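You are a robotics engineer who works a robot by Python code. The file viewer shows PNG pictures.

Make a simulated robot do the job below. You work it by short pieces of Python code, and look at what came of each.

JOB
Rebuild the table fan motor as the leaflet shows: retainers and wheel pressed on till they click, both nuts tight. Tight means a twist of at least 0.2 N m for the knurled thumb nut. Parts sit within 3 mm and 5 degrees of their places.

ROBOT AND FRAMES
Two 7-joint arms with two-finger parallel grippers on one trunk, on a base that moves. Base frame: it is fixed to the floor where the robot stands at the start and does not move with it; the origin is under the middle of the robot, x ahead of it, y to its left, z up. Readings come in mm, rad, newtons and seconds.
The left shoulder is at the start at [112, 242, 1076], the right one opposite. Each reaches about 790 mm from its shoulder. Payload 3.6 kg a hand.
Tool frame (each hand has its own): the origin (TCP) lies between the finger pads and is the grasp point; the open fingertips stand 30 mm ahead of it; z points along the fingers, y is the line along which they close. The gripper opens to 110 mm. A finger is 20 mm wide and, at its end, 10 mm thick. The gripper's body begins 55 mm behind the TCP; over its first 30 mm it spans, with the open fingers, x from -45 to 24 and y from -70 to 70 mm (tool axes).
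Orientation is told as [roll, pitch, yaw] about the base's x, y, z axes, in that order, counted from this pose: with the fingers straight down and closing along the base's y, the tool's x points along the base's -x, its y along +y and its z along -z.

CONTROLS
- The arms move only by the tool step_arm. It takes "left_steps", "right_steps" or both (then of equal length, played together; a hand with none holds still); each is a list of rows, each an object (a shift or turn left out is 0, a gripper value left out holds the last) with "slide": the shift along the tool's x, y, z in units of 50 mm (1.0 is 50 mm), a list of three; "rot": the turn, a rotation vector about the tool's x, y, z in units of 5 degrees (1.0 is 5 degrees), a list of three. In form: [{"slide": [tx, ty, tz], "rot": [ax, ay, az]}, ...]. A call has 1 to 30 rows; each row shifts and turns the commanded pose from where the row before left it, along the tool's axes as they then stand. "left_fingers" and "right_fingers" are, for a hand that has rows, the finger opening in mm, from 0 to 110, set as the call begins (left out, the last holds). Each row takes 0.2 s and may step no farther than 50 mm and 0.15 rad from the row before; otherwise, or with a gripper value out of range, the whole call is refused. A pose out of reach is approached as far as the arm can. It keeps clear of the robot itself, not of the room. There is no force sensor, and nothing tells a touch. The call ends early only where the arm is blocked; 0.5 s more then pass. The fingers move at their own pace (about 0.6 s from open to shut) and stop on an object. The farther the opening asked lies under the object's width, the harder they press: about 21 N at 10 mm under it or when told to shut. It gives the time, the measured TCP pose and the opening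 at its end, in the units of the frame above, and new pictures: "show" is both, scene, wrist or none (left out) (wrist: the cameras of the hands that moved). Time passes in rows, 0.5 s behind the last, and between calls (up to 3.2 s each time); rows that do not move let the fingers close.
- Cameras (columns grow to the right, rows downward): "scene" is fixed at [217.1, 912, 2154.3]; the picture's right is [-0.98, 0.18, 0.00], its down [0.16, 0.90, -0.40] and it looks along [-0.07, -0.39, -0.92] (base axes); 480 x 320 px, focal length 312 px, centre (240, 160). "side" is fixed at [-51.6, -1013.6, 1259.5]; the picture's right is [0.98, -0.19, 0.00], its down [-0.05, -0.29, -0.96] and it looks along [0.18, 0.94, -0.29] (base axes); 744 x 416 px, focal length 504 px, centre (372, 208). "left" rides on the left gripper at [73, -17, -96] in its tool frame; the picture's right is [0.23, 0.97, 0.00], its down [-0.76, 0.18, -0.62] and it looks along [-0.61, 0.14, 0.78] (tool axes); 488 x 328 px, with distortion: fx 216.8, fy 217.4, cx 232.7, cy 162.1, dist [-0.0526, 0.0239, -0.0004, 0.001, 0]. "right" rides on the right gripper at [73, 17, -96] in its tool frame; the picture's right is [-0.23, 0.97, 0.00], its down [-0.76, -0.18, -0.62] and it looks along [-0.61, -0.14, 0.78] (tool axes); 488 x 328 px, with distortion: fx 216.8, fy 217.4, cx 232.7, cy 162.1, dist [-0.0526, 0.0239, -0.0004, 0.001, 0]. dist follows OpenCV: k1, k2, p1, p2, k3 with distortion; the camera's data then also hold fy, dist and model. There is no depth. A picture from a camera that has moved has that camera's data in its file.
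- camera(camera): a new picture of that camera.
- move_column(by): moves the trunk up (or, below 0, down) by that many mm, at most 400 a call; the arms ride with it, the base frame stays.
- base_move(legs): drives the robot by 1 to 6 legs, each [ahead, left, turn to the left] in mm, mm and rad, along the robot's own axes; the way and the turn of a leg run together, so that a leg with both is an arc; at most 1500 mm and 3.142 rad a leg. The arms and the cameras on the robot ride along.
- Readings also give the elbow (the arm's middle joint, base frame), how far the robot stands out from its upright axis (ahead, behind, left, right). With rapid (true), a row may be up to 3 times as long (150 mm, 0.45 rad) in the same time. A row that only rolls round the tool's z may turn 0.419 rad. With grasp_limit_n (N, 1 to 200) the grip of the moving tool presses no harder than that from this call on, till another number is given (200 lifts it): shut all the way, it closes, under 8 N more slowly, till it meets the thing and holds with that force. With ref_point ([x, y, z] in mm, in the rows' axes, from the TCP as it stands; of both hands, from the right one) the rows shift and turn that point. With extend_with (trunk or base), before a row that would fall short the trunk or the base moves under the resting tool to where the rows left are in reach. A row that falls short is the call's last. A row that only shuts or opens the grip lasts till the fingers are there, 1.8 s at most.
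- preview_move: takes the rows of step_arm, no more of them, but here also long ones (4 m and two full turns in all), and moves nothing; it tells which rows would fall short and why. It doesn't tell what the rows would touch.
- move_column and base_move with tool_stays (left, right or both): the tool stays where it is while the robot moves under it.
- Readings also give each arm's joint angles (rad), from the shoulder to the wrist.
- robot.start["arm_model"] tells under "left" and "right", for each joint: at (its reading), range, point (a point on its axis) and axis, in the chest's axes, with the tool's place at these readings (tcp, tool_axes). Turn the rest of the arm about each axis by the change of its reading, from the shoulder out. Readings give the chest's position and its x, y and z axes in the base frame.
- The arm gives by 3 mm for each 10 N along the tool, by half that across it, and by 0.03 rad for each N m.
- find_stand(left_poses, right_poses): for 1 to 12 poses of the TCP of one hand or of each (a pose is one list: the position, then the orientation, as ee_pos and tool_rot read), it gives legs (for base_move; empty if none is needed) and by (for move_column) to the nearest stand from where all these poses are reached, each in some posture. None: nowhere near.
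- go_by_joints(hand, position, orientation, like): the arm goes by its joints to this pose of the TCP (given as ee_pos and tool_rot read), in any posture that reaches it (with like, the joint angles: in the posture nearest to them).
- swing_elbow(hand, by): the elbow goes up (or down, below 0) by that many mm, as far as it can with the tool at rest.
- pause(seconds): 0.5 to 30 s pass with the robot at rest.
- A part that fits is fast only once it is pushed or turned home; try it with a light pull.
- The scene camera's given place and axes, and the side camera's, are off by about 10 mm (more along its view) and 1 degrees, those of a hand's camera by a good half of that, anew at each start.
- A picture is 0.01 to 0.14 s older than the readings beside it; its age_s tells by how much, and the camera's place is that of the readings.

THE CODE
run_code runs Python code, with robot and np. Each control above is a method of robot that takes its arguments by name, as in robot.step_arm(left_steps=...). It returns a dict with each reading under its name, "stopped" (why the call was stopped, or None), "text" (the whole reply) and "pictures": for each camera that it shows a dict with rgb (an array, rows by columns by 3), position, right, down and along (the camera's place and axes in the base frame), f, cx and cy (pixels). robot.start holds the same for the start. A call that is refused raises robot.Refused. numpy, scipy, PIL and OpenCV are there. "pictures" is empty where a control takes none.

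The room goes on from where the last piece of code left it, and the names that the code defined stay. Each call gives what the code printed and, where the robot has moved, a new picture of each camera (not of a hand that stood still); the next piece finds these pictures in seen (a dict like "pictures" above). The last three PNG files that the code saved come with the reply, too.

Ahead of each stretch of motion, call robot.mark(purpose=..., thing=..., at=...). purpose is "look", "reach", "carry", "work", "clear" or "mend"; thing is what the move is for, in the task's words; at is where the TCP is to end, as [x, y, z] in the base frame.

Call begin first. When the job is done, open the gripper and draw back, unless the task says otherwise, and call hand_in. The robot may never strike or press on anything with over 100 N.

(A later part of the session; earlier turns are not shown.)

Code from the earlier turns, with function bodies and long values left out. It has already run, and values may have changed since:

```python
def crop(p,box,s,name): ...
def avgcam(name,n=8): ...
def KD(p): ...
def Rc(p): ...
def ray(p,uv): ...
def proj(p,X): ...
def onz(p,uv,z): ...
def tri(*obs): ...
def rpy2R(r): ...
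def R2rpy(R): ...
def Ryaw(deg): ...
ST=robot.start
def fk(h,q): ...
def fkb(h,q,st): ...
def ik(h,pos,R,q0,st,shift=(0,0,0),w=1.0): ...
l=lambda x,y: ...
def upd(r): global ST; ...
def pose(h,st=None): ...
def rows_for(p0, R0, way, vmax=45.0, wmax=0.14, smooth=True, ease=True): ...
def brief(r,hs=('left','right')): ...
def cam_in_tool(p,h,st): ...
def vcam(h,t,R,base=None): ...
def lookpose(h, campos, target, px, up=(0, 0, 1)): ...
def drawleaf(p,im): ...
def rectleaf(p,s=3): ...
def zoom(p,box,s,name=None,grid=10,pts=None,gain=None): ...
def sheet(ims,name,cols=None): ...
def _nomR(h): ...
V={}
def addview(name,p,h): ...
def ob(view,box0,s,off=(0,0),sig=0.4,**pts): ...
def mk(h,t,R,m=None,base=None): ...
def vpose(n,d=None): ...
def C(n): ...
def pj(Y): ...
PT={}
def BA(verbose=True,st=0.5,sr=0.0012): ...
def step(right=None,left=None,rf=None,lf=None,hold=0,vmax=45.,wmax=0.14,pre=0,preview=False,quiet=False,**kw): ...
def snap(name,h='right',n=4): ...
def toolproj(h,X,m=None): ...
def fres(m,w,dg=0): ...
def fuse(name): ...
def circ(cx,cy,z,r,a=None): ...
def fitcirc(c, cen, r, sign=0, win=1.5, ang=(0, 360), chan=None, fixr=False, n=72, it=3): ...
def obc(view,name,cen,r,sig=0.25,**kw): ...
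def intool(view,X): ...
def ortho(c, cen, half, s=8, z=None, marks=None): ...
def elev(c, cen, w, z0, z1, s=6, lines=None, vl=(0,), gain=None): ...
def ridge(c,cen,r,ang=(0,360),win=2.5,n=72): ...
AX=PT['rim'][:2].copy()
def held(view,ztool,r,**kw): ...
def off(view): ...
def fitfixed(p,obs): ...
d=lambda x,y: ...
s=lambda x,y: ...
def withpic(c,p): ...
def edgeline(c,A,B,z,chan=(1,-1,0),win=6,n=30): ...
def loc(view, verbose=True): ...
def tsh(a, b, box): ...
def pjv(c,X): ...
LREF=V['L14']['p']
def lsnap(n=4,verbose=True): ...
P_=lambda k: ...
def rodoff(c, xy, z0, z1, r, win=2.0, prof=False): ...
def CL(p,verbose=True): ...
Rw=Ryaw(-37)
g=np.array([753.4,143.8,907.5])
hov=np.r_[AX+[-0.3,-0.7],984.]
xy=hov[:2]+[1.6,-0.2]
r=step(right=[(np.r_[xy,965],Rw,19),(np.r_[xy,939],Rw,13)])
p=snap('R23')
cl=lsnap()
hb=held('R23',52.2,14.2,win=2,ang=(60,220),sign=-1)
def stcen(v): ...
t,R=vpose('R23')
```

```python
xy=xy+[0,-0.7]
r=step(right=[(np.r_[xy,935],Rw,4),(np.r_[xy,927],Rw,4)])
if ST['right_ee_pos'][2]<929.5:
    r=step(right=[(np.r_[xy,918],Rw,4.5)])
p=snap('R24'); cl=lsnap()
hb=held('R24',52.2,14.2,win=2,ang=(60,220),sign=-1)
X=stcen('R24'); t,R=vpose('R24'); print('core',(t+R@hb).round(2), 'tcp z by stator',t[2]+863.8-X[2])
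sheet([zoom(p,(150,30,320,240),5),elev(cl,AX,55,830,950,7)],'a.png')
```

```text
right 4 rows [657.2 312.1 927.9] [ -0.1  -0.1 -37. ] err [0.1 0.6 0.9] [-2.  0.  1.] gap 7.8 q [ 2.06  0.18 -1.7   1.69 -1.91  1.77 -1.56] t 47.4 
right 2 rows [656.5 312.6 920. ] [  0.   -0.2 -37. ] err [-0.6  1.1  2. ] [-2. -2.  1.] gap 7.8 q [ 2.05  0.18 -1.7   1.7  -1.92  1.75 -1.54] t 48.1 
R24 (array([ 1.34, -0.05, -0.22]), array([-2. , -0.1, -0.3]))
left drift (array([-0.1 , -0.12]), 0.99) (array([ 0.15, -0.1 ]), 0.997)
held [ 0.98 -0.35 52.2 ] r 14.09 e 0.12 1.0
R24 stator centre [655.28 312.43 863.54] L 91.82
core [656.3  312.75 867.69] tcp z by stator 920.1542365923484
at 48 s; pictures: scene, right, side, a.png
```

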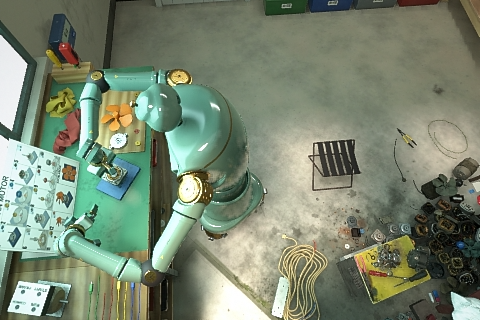

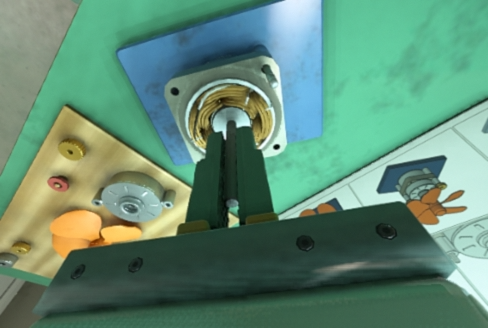

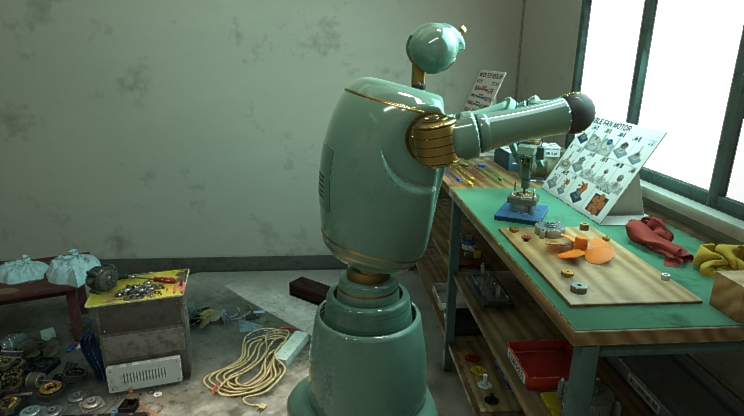

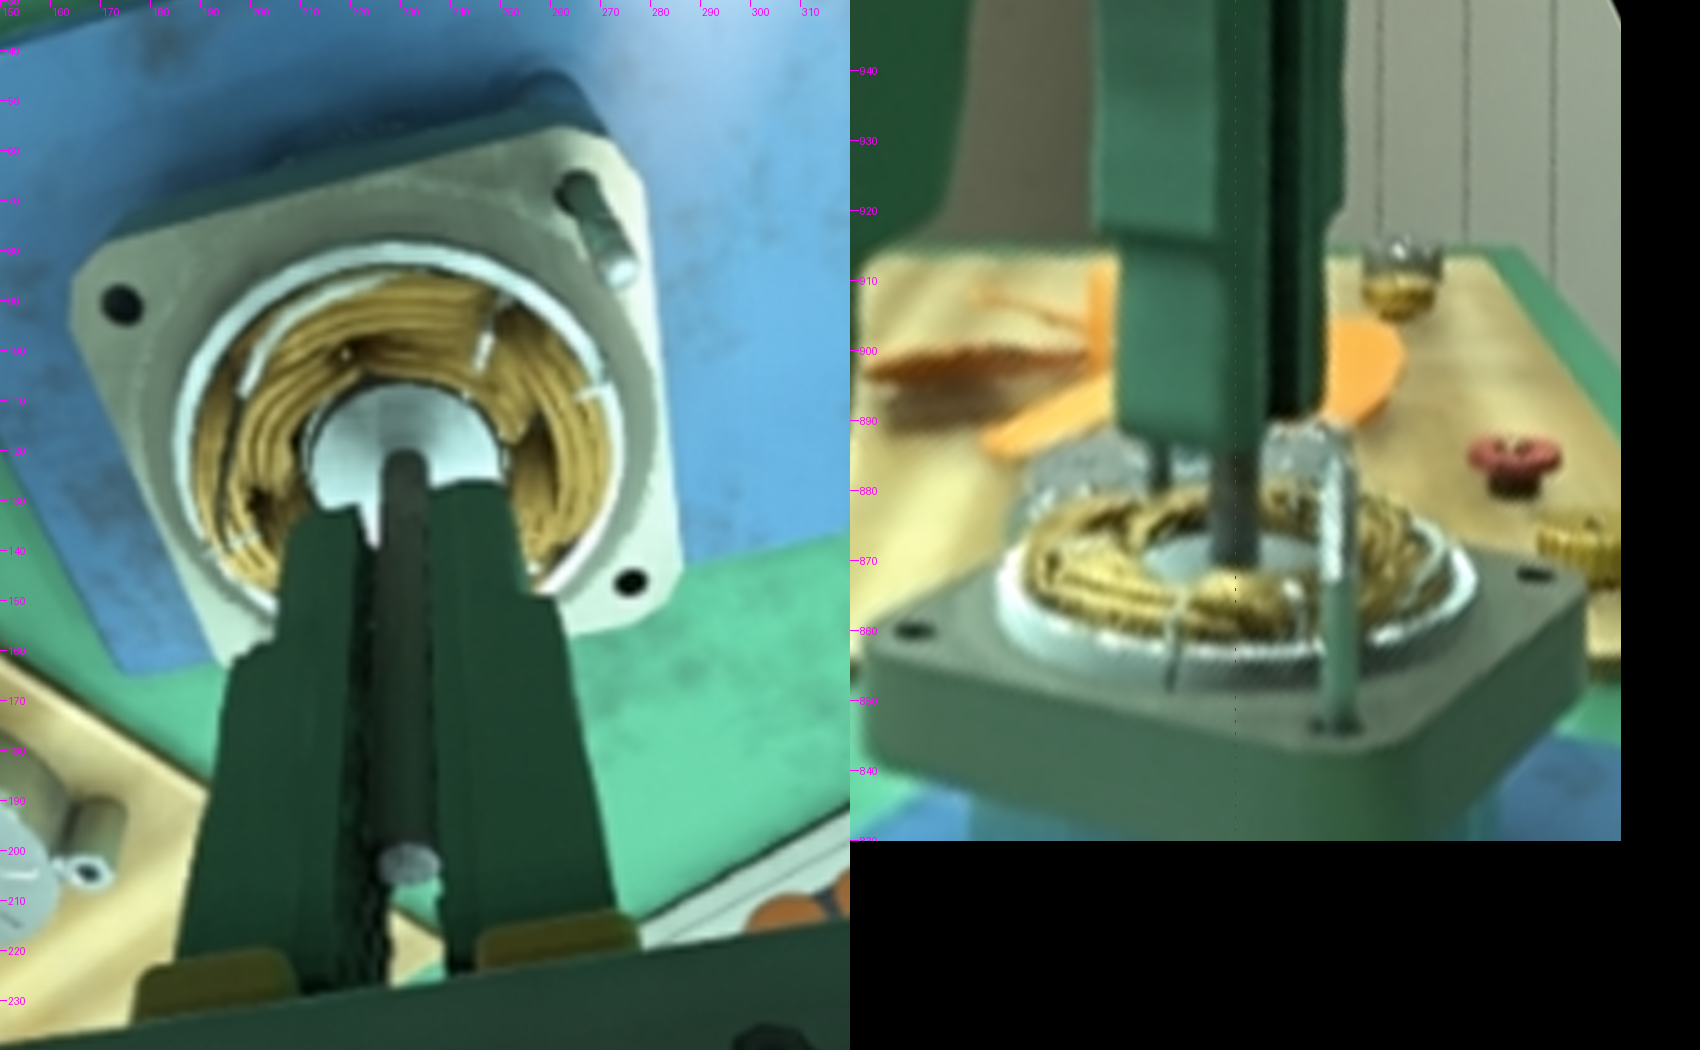

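```python
robot.mark(purpose='clear',thing='rotor',at=[*AX.round(),990])
r=step(right=[(np.r_[xy+[-0.3,0],920.3],Rw,2.5),(np.r_[xy+[-0.3,0],935],Rw,15),(np.r_[xy+[-0.3,0],992],Rw,30)],rf=28)
p1=snap('R25'); fuse('R25'); cl=lsnap()
hov=np.r_[PT['white'][:2]+[0,0.3],880.]; Rg=Ryaw(-50)
robot.mark(purpose='reach',thing='white spacer',at=hov.round(1).tolist())
r=step(right=[((668,260,995),Rw),((728,-120,925),Ryaw(-48)),(hov+[0,5,15],Rg,35),(hov,Rg,20)])
p=snap('R26'); fuse('R26')
sheet([zoom(p1,(170,30,300,190),6),elev(cl,AX,55,830,970,7)],'a.png')
sheet([zoom(p,(180,80,290,170),8,pts=pjv(C('R26'),PT['white'])),ortho(C('R26'),PT['white'],15,24,marks=[(*PT['white'][:2],7.5)])],'b.png')
```

```text
right 4 rows [657.  311.9 993.2] [  0.   -0.2 -37. ] err [0.2 0.4 1.2] [-2. -2.  1.] gap 27.6 q [ 2.19  0.18 -1.65  1.64 -1.82  1.87 -1.65] t 49.4 
R25 (array([-0.04, -0.42, -0.68]), array([-1.2,  1.3, -0.7]))
left drift (array([-0.07, -0.01]), 0.99) (array([0.09, 0.01]), 0.999)
right 13 rows [ 735.7 -173.8  881.7] [ -0.1  -0.1 -50. ] err [-1.2 -0.3  1.7] [-2. -1. -0.] gap 27.6 q [ 2.09  1.14 -1.96  1.41 -1.97  1.73 -2.56] t 52.5 
R26 (array([-0.37, -1.71, -0.55]), array([0.7, 5. , 1.2]))
at 52 s; pictures: scene, right, side, a.png, b.png
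```

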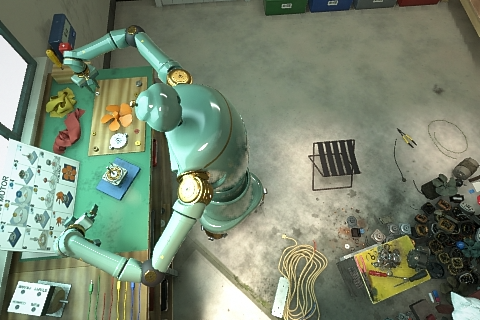

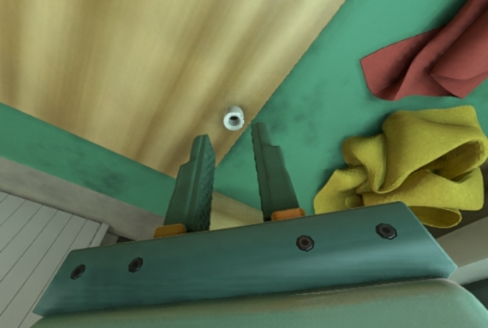

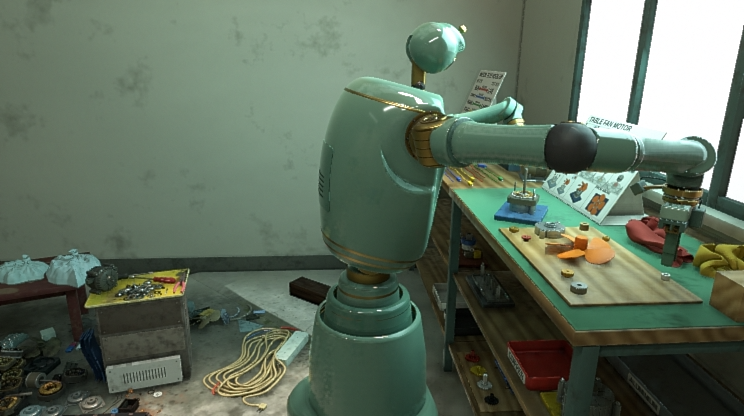

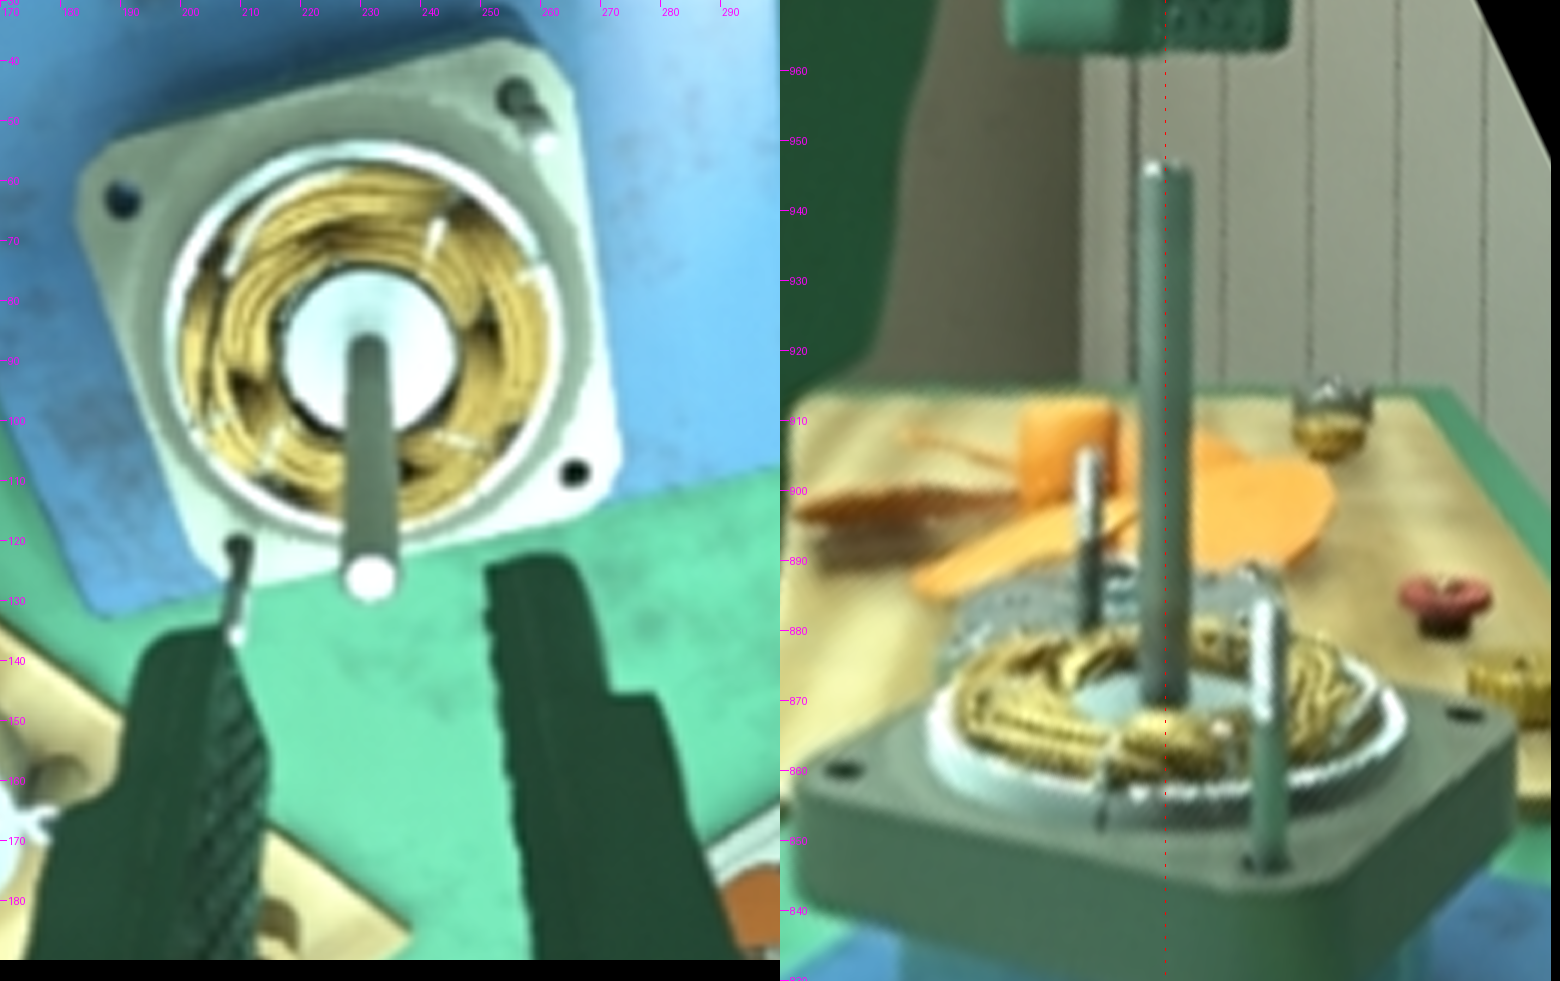

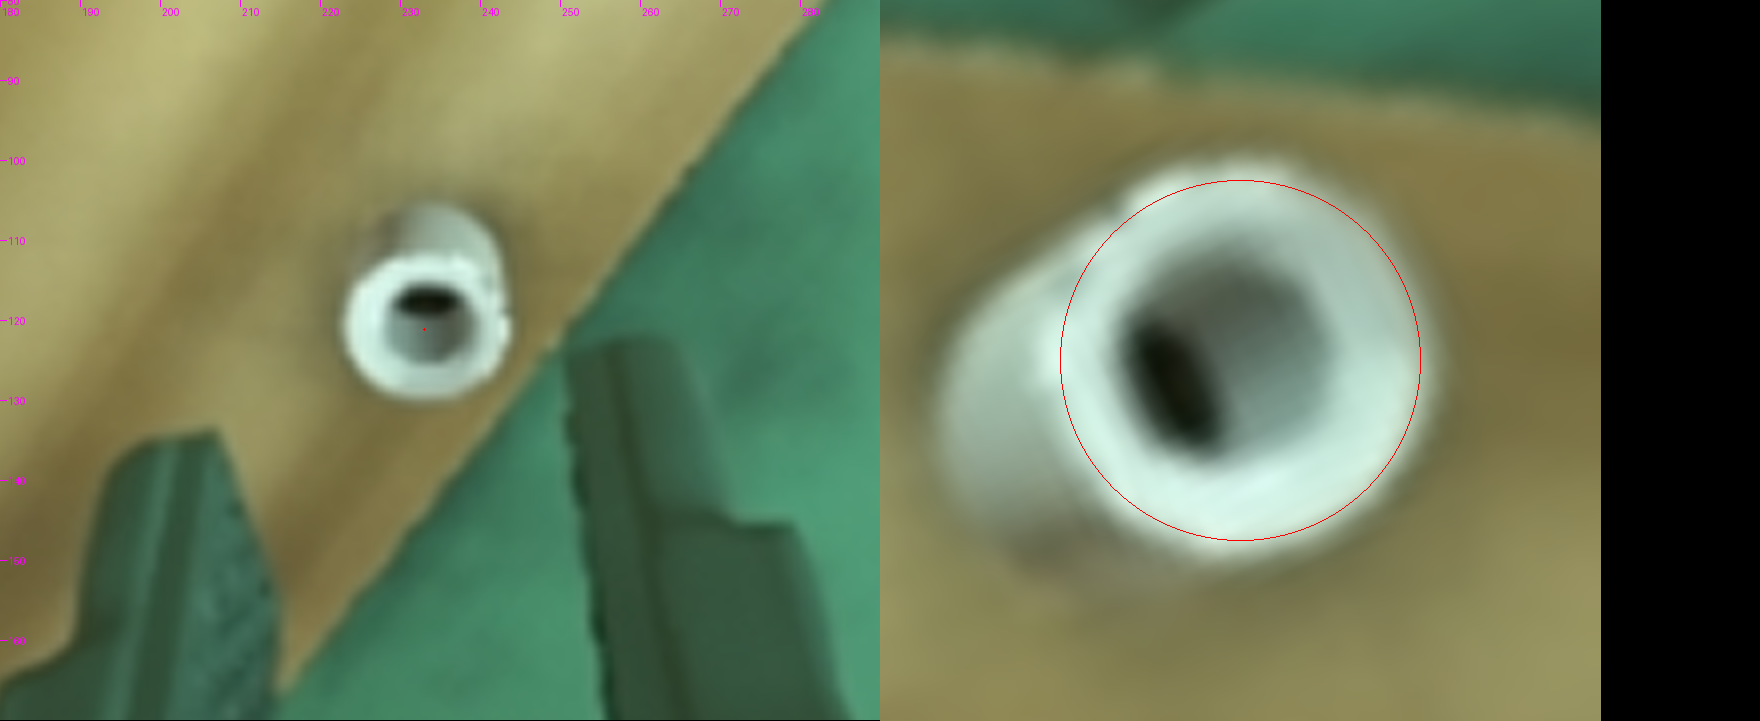

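```python
X=obc('R26','white',PT['white'],8.1,sign=-1,ang=(-170,60),chan=(0,0,1),sig=0.3); print(off('R26'))
g=np.r_[X[:2]-off('R26')[:2],845.3]
robot.mark(purpose='reach',thing='white spacer',at=g.round(1).tolist())
r=step(right=[(g+[0,0,12],Rg,24),(g,Rg,12)])
p=snap('R27'); fuse('R27')
X=obc('R27','white',PT['white'],8.1,sign=-1,ang=(-170,60),chan=(0,0,1),sig=0.3); print(intool('R27',X))
zoom(p,(180,100,290,190),8,'a.png')
```

```text
R26 white [ 736.97 -173.55  822.36] r 8.06 e 0.11 1.0
[-0.91374935 -0.74257739  0.95152621]
right 2 rows [ 738.8 -172.7  844.9] [ -0.1  -0.2 -50. ] err [ 0.9  0.1 -0.4] [-4. -2. -0.] gap 27.6 q [ 2.    1.13 -1.95  1.4  -1.95  1.63 -2.51] t 53.4 
R27 (array([-1.  , -1.76,  0.85]), array([2.7, 4.3, 1.7]))
R27 white [ 737.31 -173.58  822.36] r 7.9 e 0.2 1.0
[ 0.37903416 -0.78809046 22.9578686 ]
at 53 s; pictures: scene, right, side, a.png
```

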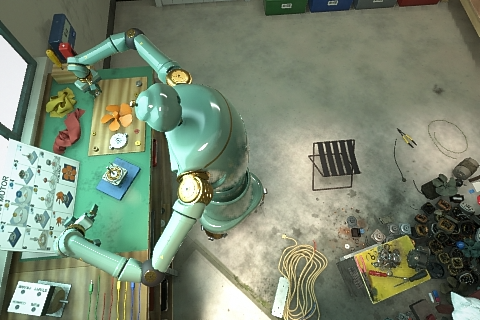

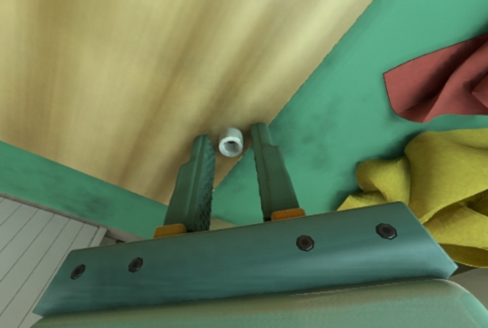

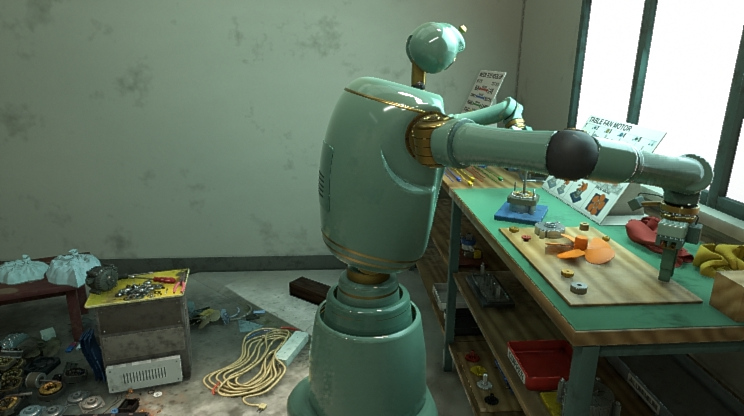

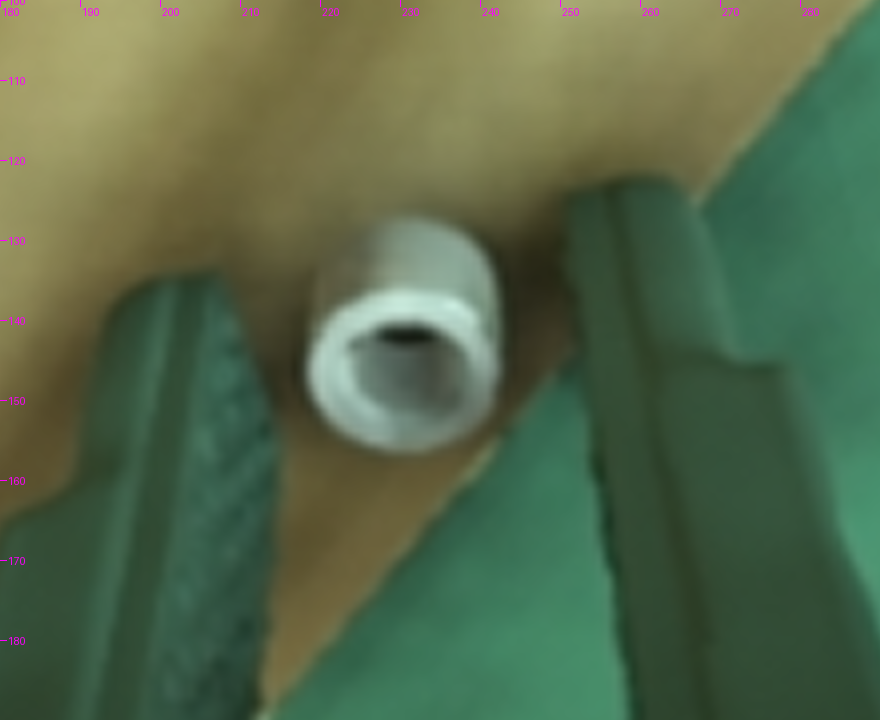

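```python
r=step(right=[],rf=0,hold=1)
assert 11<r['right_finger_gap']<18
hov=np.r_[AX+[0.3,-0.8],1000.]
robot.mark(purpose='carry',thing='white spacer',at=hov.round(1).tolist())
r=step(right=[(g+[0,0,35],Rg,25),((728,-120,935),Ryaw(-48)),((672,220,1012),Rw),(hov+[2,-18,12],Rw,35),(hov,Rw,15)])
p=snap('R28'); fuse('R28'); cl=lsnap()
hb=held('R28',23,8,sign=-1,ang=(60,230),chan=(0,0,1)); t,R=vpose('R28'); print('spacer',t+R@hb)
X=stcen('R28')
sheet([zoom(p,(195,90,270,175),11),elev(cl,AX,30,925,1000,12)],'a.png')
```

```text
right 1 rows [ 738.7 -172.7  845. ] [ -0.1  -0.2 -50. ] err [ 0.8  0.1 -0.3] [-4. -2. -0.] gap 15.0 q [ 2.    1.13 -1.95  1.4  -1.95  1.63 -2.51] t 54.1 
right 15 rows [ 656.1  313.  1001. ] [  0.1  -0.2 -37.2] err [0.  0.7 1. ] [-2. -4. -4.] gap 15.0 q [ 2.19  0.18 -1.62  1.64 -1.83  1.9  -1.66] t 57.6 
R28 (array([ 1.03, -0.82, -0.32]), array([-2.4,  2.9,  2.7]))
left drift (array([-0.09, -0.01]), 0.99) (array([ 0.1 , -0.09]), 0.998)
held [ 0.56 -0.2  23.  ] r 7.23 e 0.26 1.0
spacer [655.90461047 312.62855483 977.55854621]
R28 stator centre [655.35 312.61 863.59] L 91.84
at 58 s; pictures: scene, right, side, a.png
```

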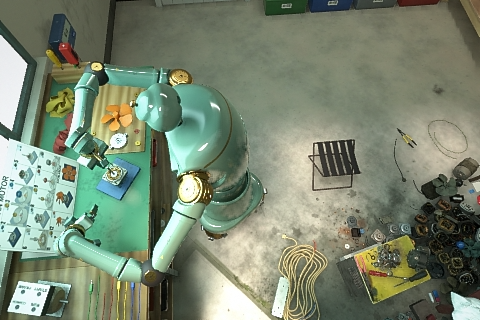

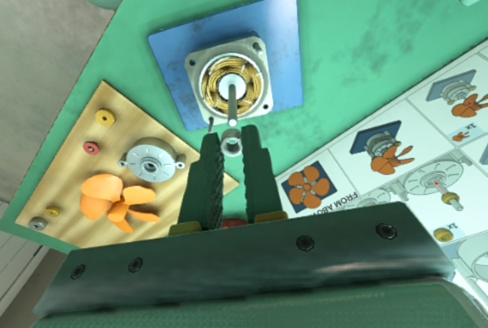

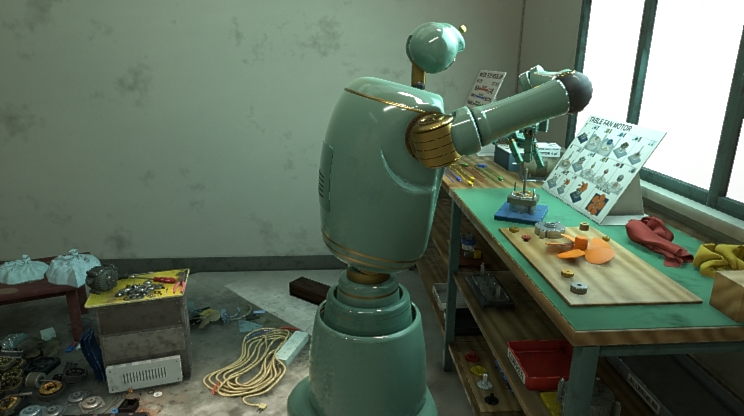

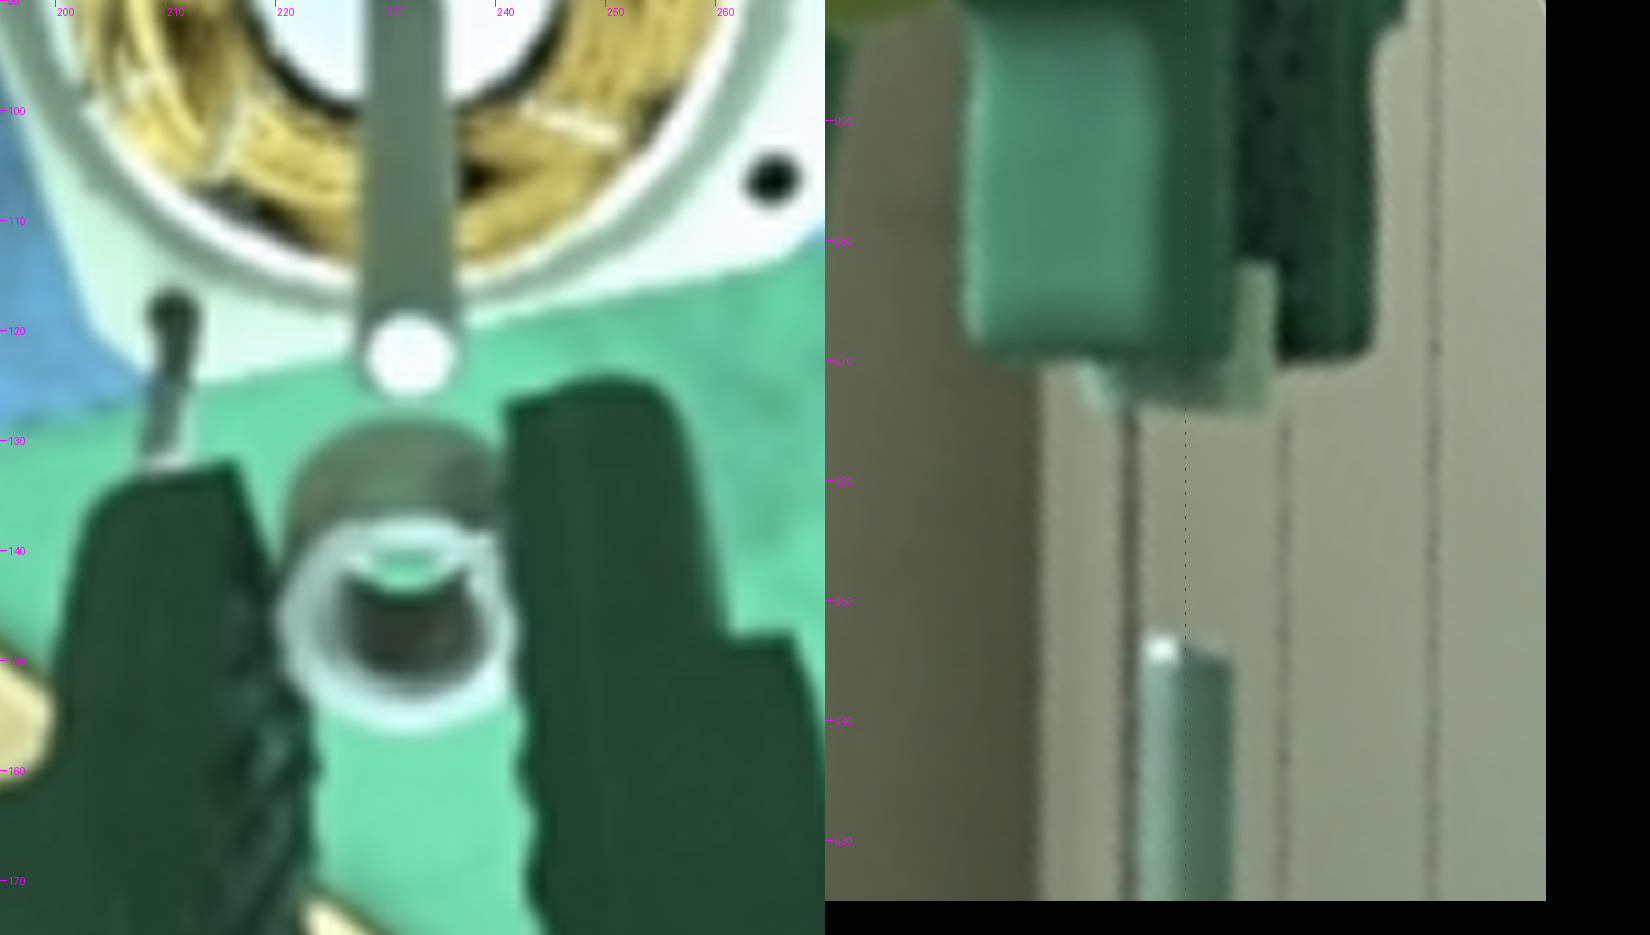

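```python
c=C('R28'); A=onz(c,(232.3,122.4),946.2+ (t[2]-1000.6)); B=onz(c,(231.4,146.7),t[2]-23); print(A,B,B-A,(B-A)@R)
print(fitcirc(c,A,3.2,sign=-1,win=1))
```

```text
[656.13304668 313.59393291 946.15847751] [656.12124849 312.37676258 977.55847751] [-1.17981872e-02 -1.21717033e+00  3.14000000e+01] [ -0.79961705  -0.99559    -31.39762819]
(array([656.03583544, 313.63205411, 946.15847751]), np.float64(2.991652685846807), np.float64(0.10117481026594415), np.float64(1.0))
at 58 s; pictures: none, as the robot has not moved
```

```python
xy=hov[:2]+[-0.25,1.3]
robot.mark(purpose='carry',thing='white spacer',at=[*xy.round(1),905])
r=step(right=[(np.r_[xy,986],Rw,14),(np.r_[xy,975],Rw,4)])
p=snap('R29'); fuse('R29'); cl=lsnap()
print('in hand',tsh(V['R28']['p'],p,(221,150,242,158)))
sheet([zoom(p,(195,90,270,175),11),elev(cl,AX,30,915,990,12)],'a.png')
```

```text
right 4 rows [656.6 315.2 976. ] [ -0.1  -0.2 -37.1] err [0.8 1.6 1. ] [-3. -3. -2.] gap 15.0 q [ 2.14  0.18 -1.64  1.66 -1.86  1.85 -1.62] t 58.6 
R29 (array([-0.61, -2.39,  0.04]), array([0.6, 2.2, 0.3]))
left drift (array([-0.12, -0.01]), 0.992) (array([ 0.05, -0.01]), 0.999)
in hand (array([-0.03, -0.  ]), 0.998)
at 59 s; pictures: scene, right, side, a.png
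```

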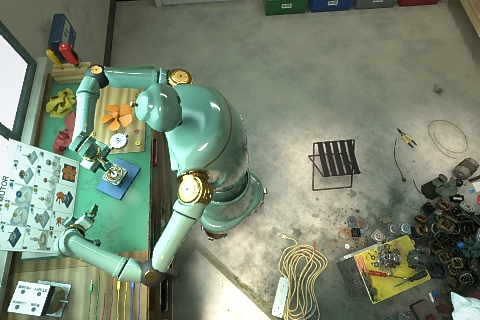

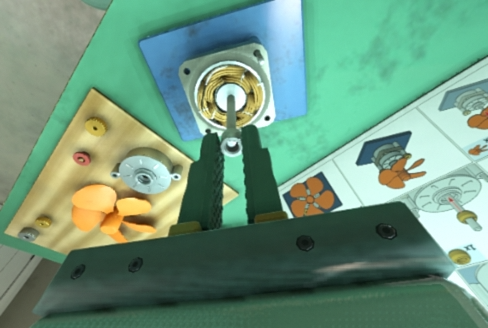

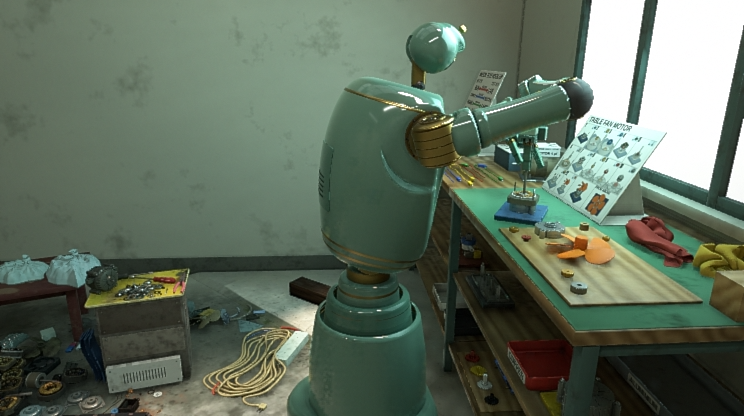

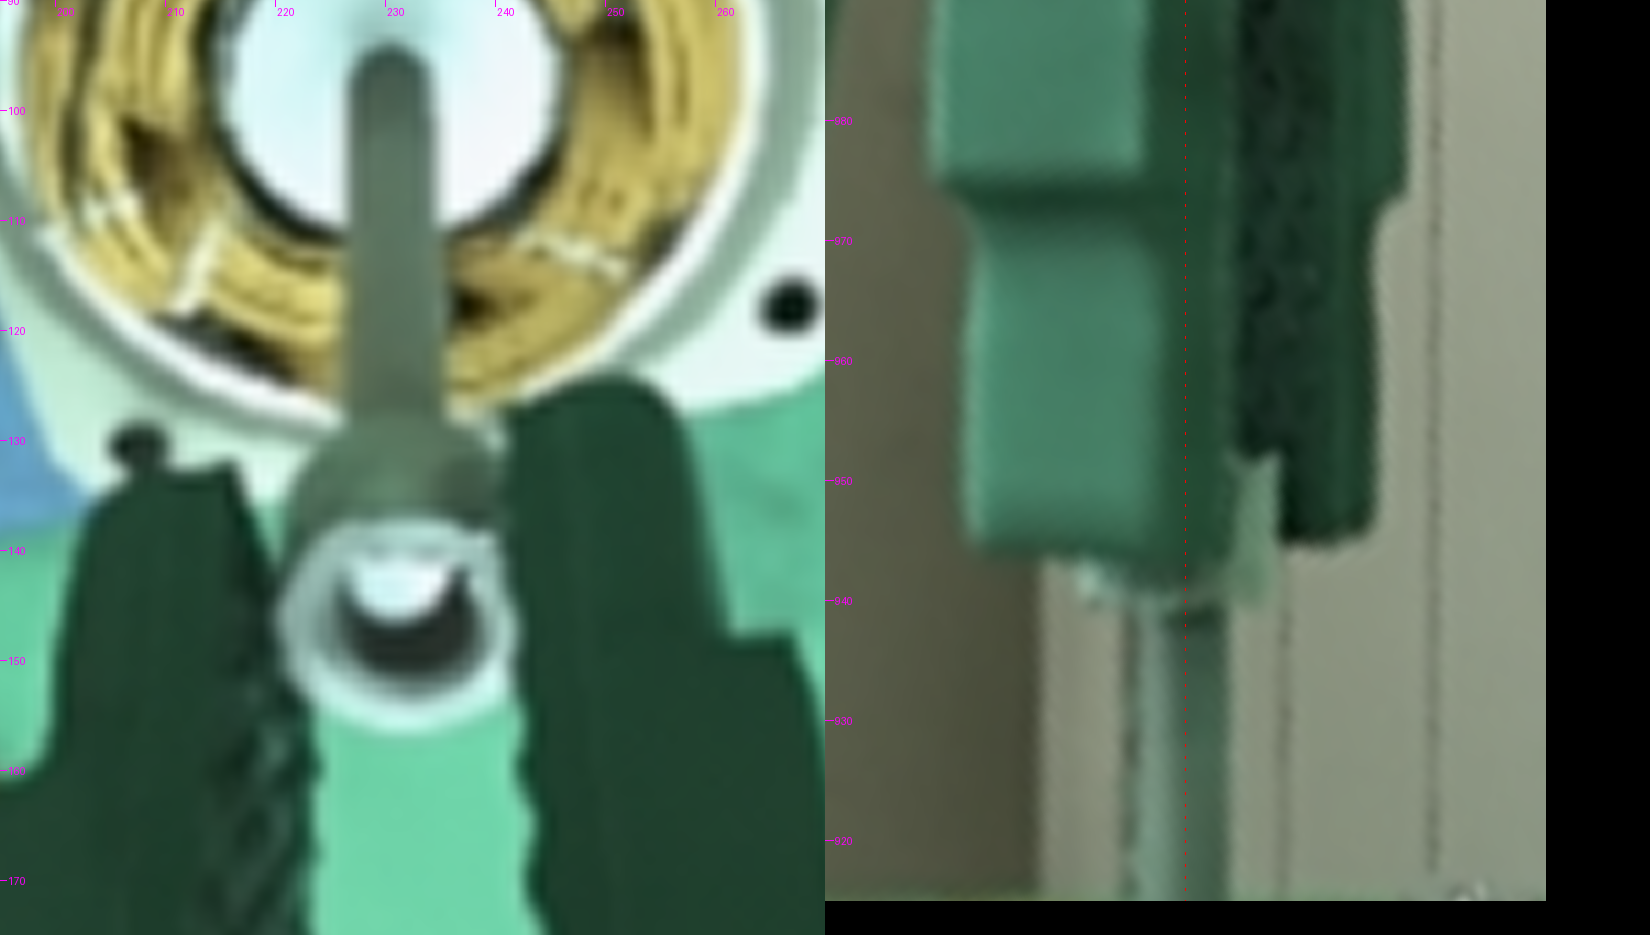

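```python
xy=xy+[-0.4,-0.5]
r=step(right=[(np.r_[xy,915],Rw,20),(np.r_[xy,905.5],Rw,9)])
p0=snap('R30'); print('in hand',tsh(V['R28']['p'],p0,(221,150,226,158)))
assert ST['right_ee_pos'][2]<909
robot.mark(purpose='clear',thing='white spacer',at=[*AX.round(),990])
r=step(right=[(np.r_[xy,906],Rw,0.5),(np.r_[xy,925],Rw,19),(np.r_[xy,992],Rw,34)],rf=26)
cl=lsnap()
shc=(PT['ear1']+PT['ear2'])/2; ea=np.degrees(np.arctan2(*(PT['ear2']-PT['ear1'])[[1,0]])); print(shc,ea)
Rg=Ryaw(ea-135); hov=np.r_[shc[:2]+[0,-0.3],893.]
robot.mark(purpose='reach',thing='front shield',at=hov.round(1).tolist())
r=step(right=[((650,225,990),Ryaw(-60)),((643,140,935),Ryaw(-92)),(hov+[0,0,18],Rg,35),(hov,Rg,20)],rf=92)
p=snap('R31'); fuse('R31')
elev(cl,AX,55,830,970,7).save('a.png')
zoom(p,(110,20,370,220),5,'b.png',pts=pjv(C('R31'),np.array([PT['ear1'],PT['ear2'],shc])))
```

```text
right 5 rows [655.7 314.2 906. ] [ -0.1  -0.2 -37.1] err [0.3 1.1 0.5] [-3. -3. -2.] gap 15.0 q [ 2.01  0.18 -1.71  1.7  -1.94  1.74 -1.52] t 59.9 
R30 (array([-0.41, -1.43,  0.32]), array([-0.5,  0.4,  0.8]))
in hand (array([-0.39, -0.22]), 0.949)
right 4 rows [654.6 313.  993.2] [ -0.1  -0.2 -37.1] err [-0.8 -0.1  1.2] [-3. -3. -2.] gap 25.4 q [ 2.18  0.18 -1.64  1.64 -1.83  1.87 -1.64] t 61.4 
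left drift (array([ 0.06, -0.02]), 0.991) (array([ 0.23, -0.03]), 0.998)
[641.74362738 128.75015806 832.61520513] 37.27129431147611
right 9 rows [641.3 127.7 893.2] [ -0.2   0.2 -97.7] err [-0.4 -0.8  0.2] [4. 4. 1.] gap 91.6 q [ 1.96  0.78 -1.7   2.1  -2.07  1.81 -0.69] t 63.7 
R31 (array([-0.47, -0.5 ,  0.33]), array([0.7, 0.3, 0. ]))
at 64 s; pictures: scene, right, side, a.png, b.png
```

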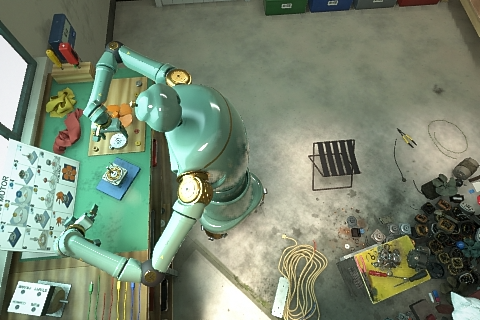

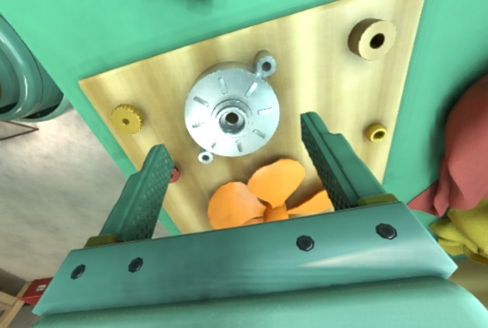

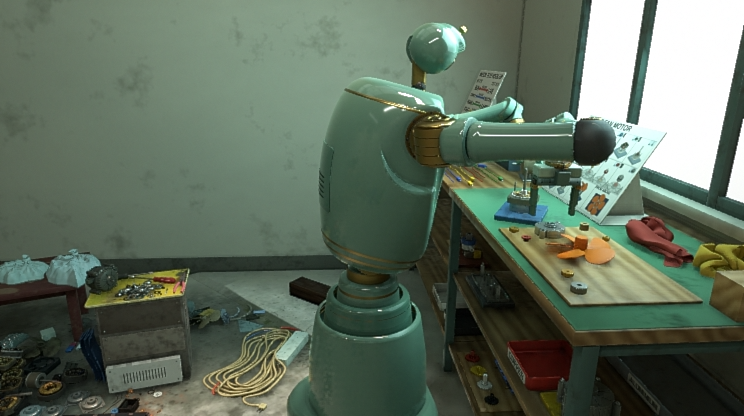

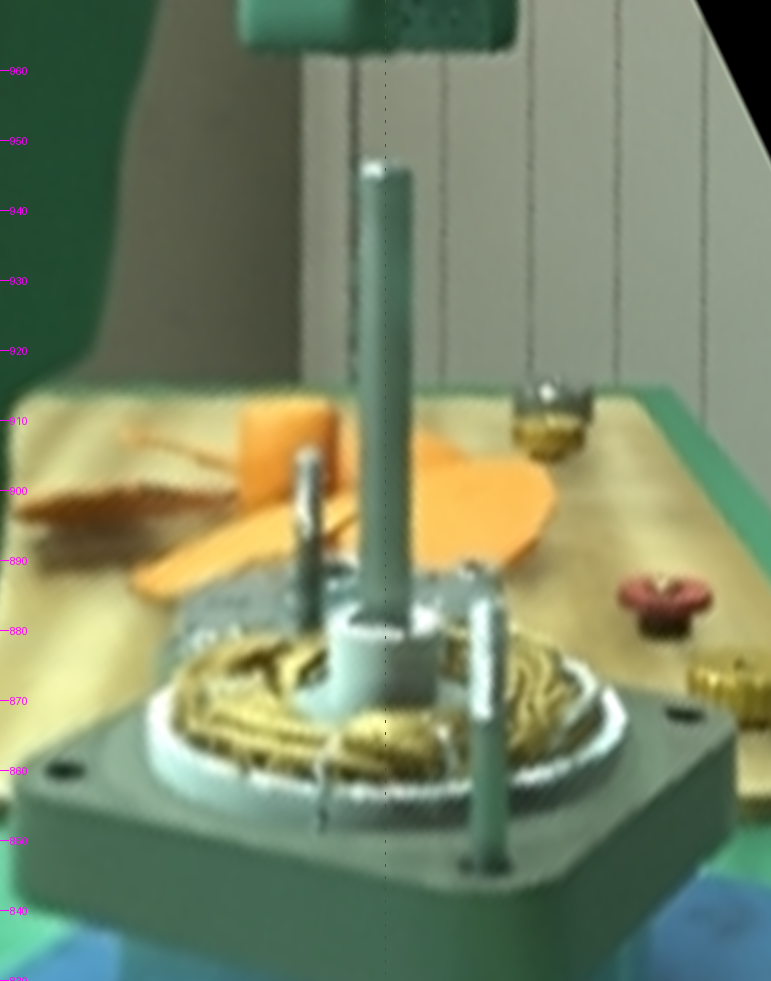

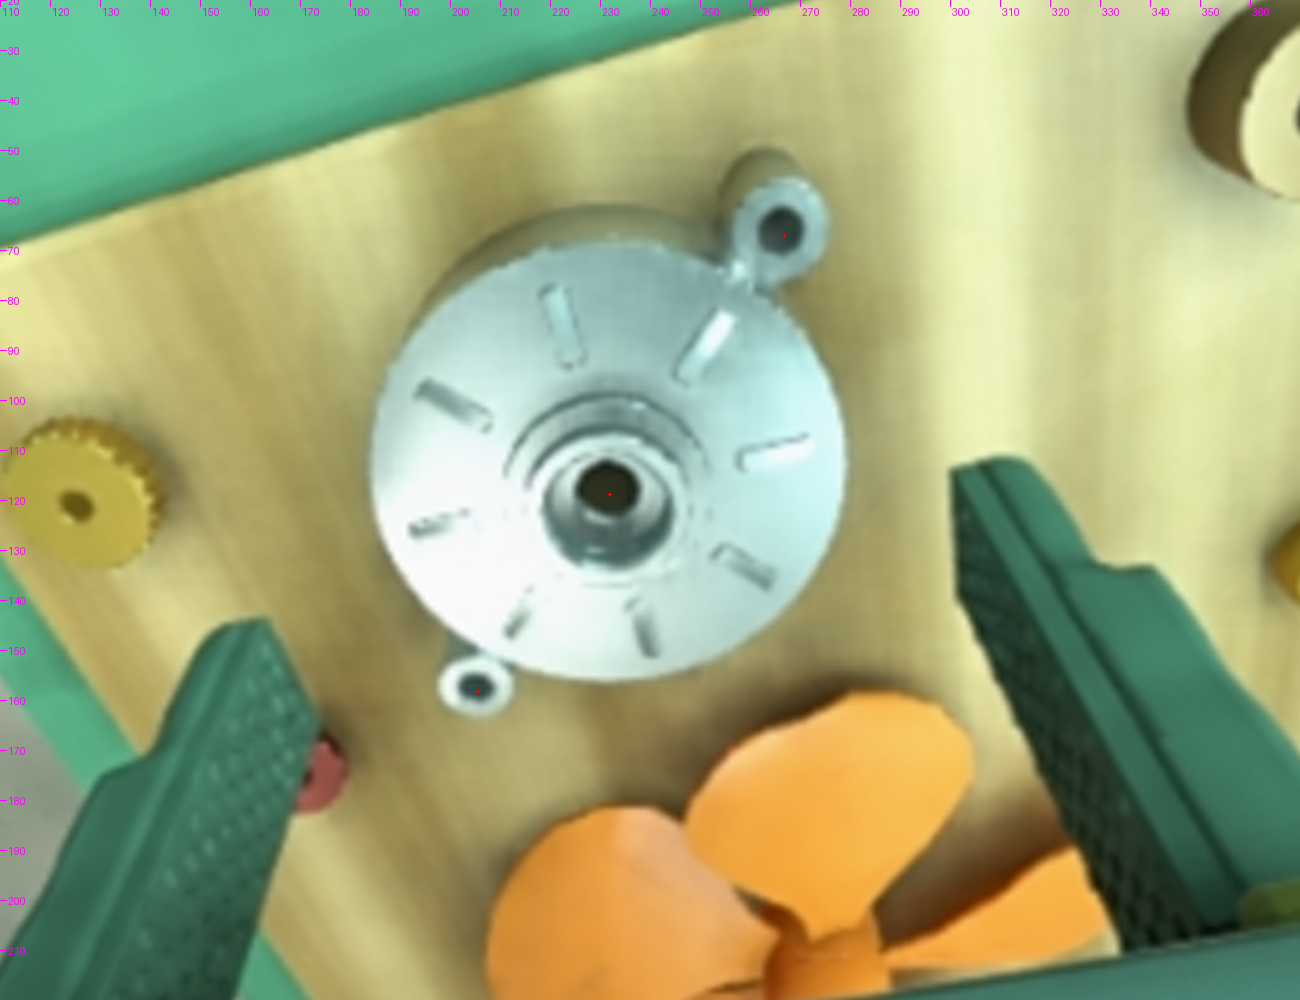

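```python
E=[obc('R31',k,PT[k],3.2,sign=1,win=1.5) for k in('ear1','ear2')]
obc('R31','bushA',PT['bushA'],5,sign=1); obc('R31','nut2',PT['nut2'],2.3,sign=1,win=1.3)
shc2=np.mean(E,0); print(shc2,np.linalg.norm(E[0]-E[1]),off('R31'))
g=np.r_[shc2[:2]-off('R31')[:2],849.6]
robot.mark(purpose='reach',thing='front shield',at=g.round(1).tolist())
r=step(right=[(g+[0,0,14],Rg,30),(g,Rg,14)])
p=snap('R32'); fuse('R32')
E=[obc('R32',k,PT[k],3.2,sign=1,win=1.8) for k in('ear1','ear2')]; print(intool('R32',E))
zoom(p,(110,50,370,230),5,'b.png')
```

```text
R31 ear1 [605.34 102.08 832.62] r 3.18 e 0.13 1.0
R31 ear2 [677.93 157.33 832.62] r 3.15 e 0.06 1.0
R31 bushA [758.58  60.16 820.9 ] r 4.58 e 0.4 1.0
R31 nut2 [554.91 156.04 823.55] r 2.76 e 0.14 1.0
[641.6318229  129.70723329 832.61520513] 91.22257139186316 [-0.45236772 -0.66587635  0.24291229]
right 2 rows [641.7 130.8 849.9] [ -0.2   0.2 -97.6] err [-0.4  0.4  0.3] [3. 3. 2.] gap 91.6 q [ 1.87  0.77 -1.74  2.09 -2.14  1.72 -0.65] t 64.5 
R32 (array([ 0.02, -0.3 ,  0.95]), array([-0.3,  0.6,  1.1]))
R32 ear1 [604.62 101.47 832.62] r 3.21 e 0.14 1.0
R32 ear2 [677.82 156.89 832.62] r 3.25 e 0.11 1.0
[[-33.81182309 -32.97279929  17.51093277]
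 [ 30.84731733  32.19895914  17.48962224]]
at 65 s; pictures: scene, right, side, b.png
```

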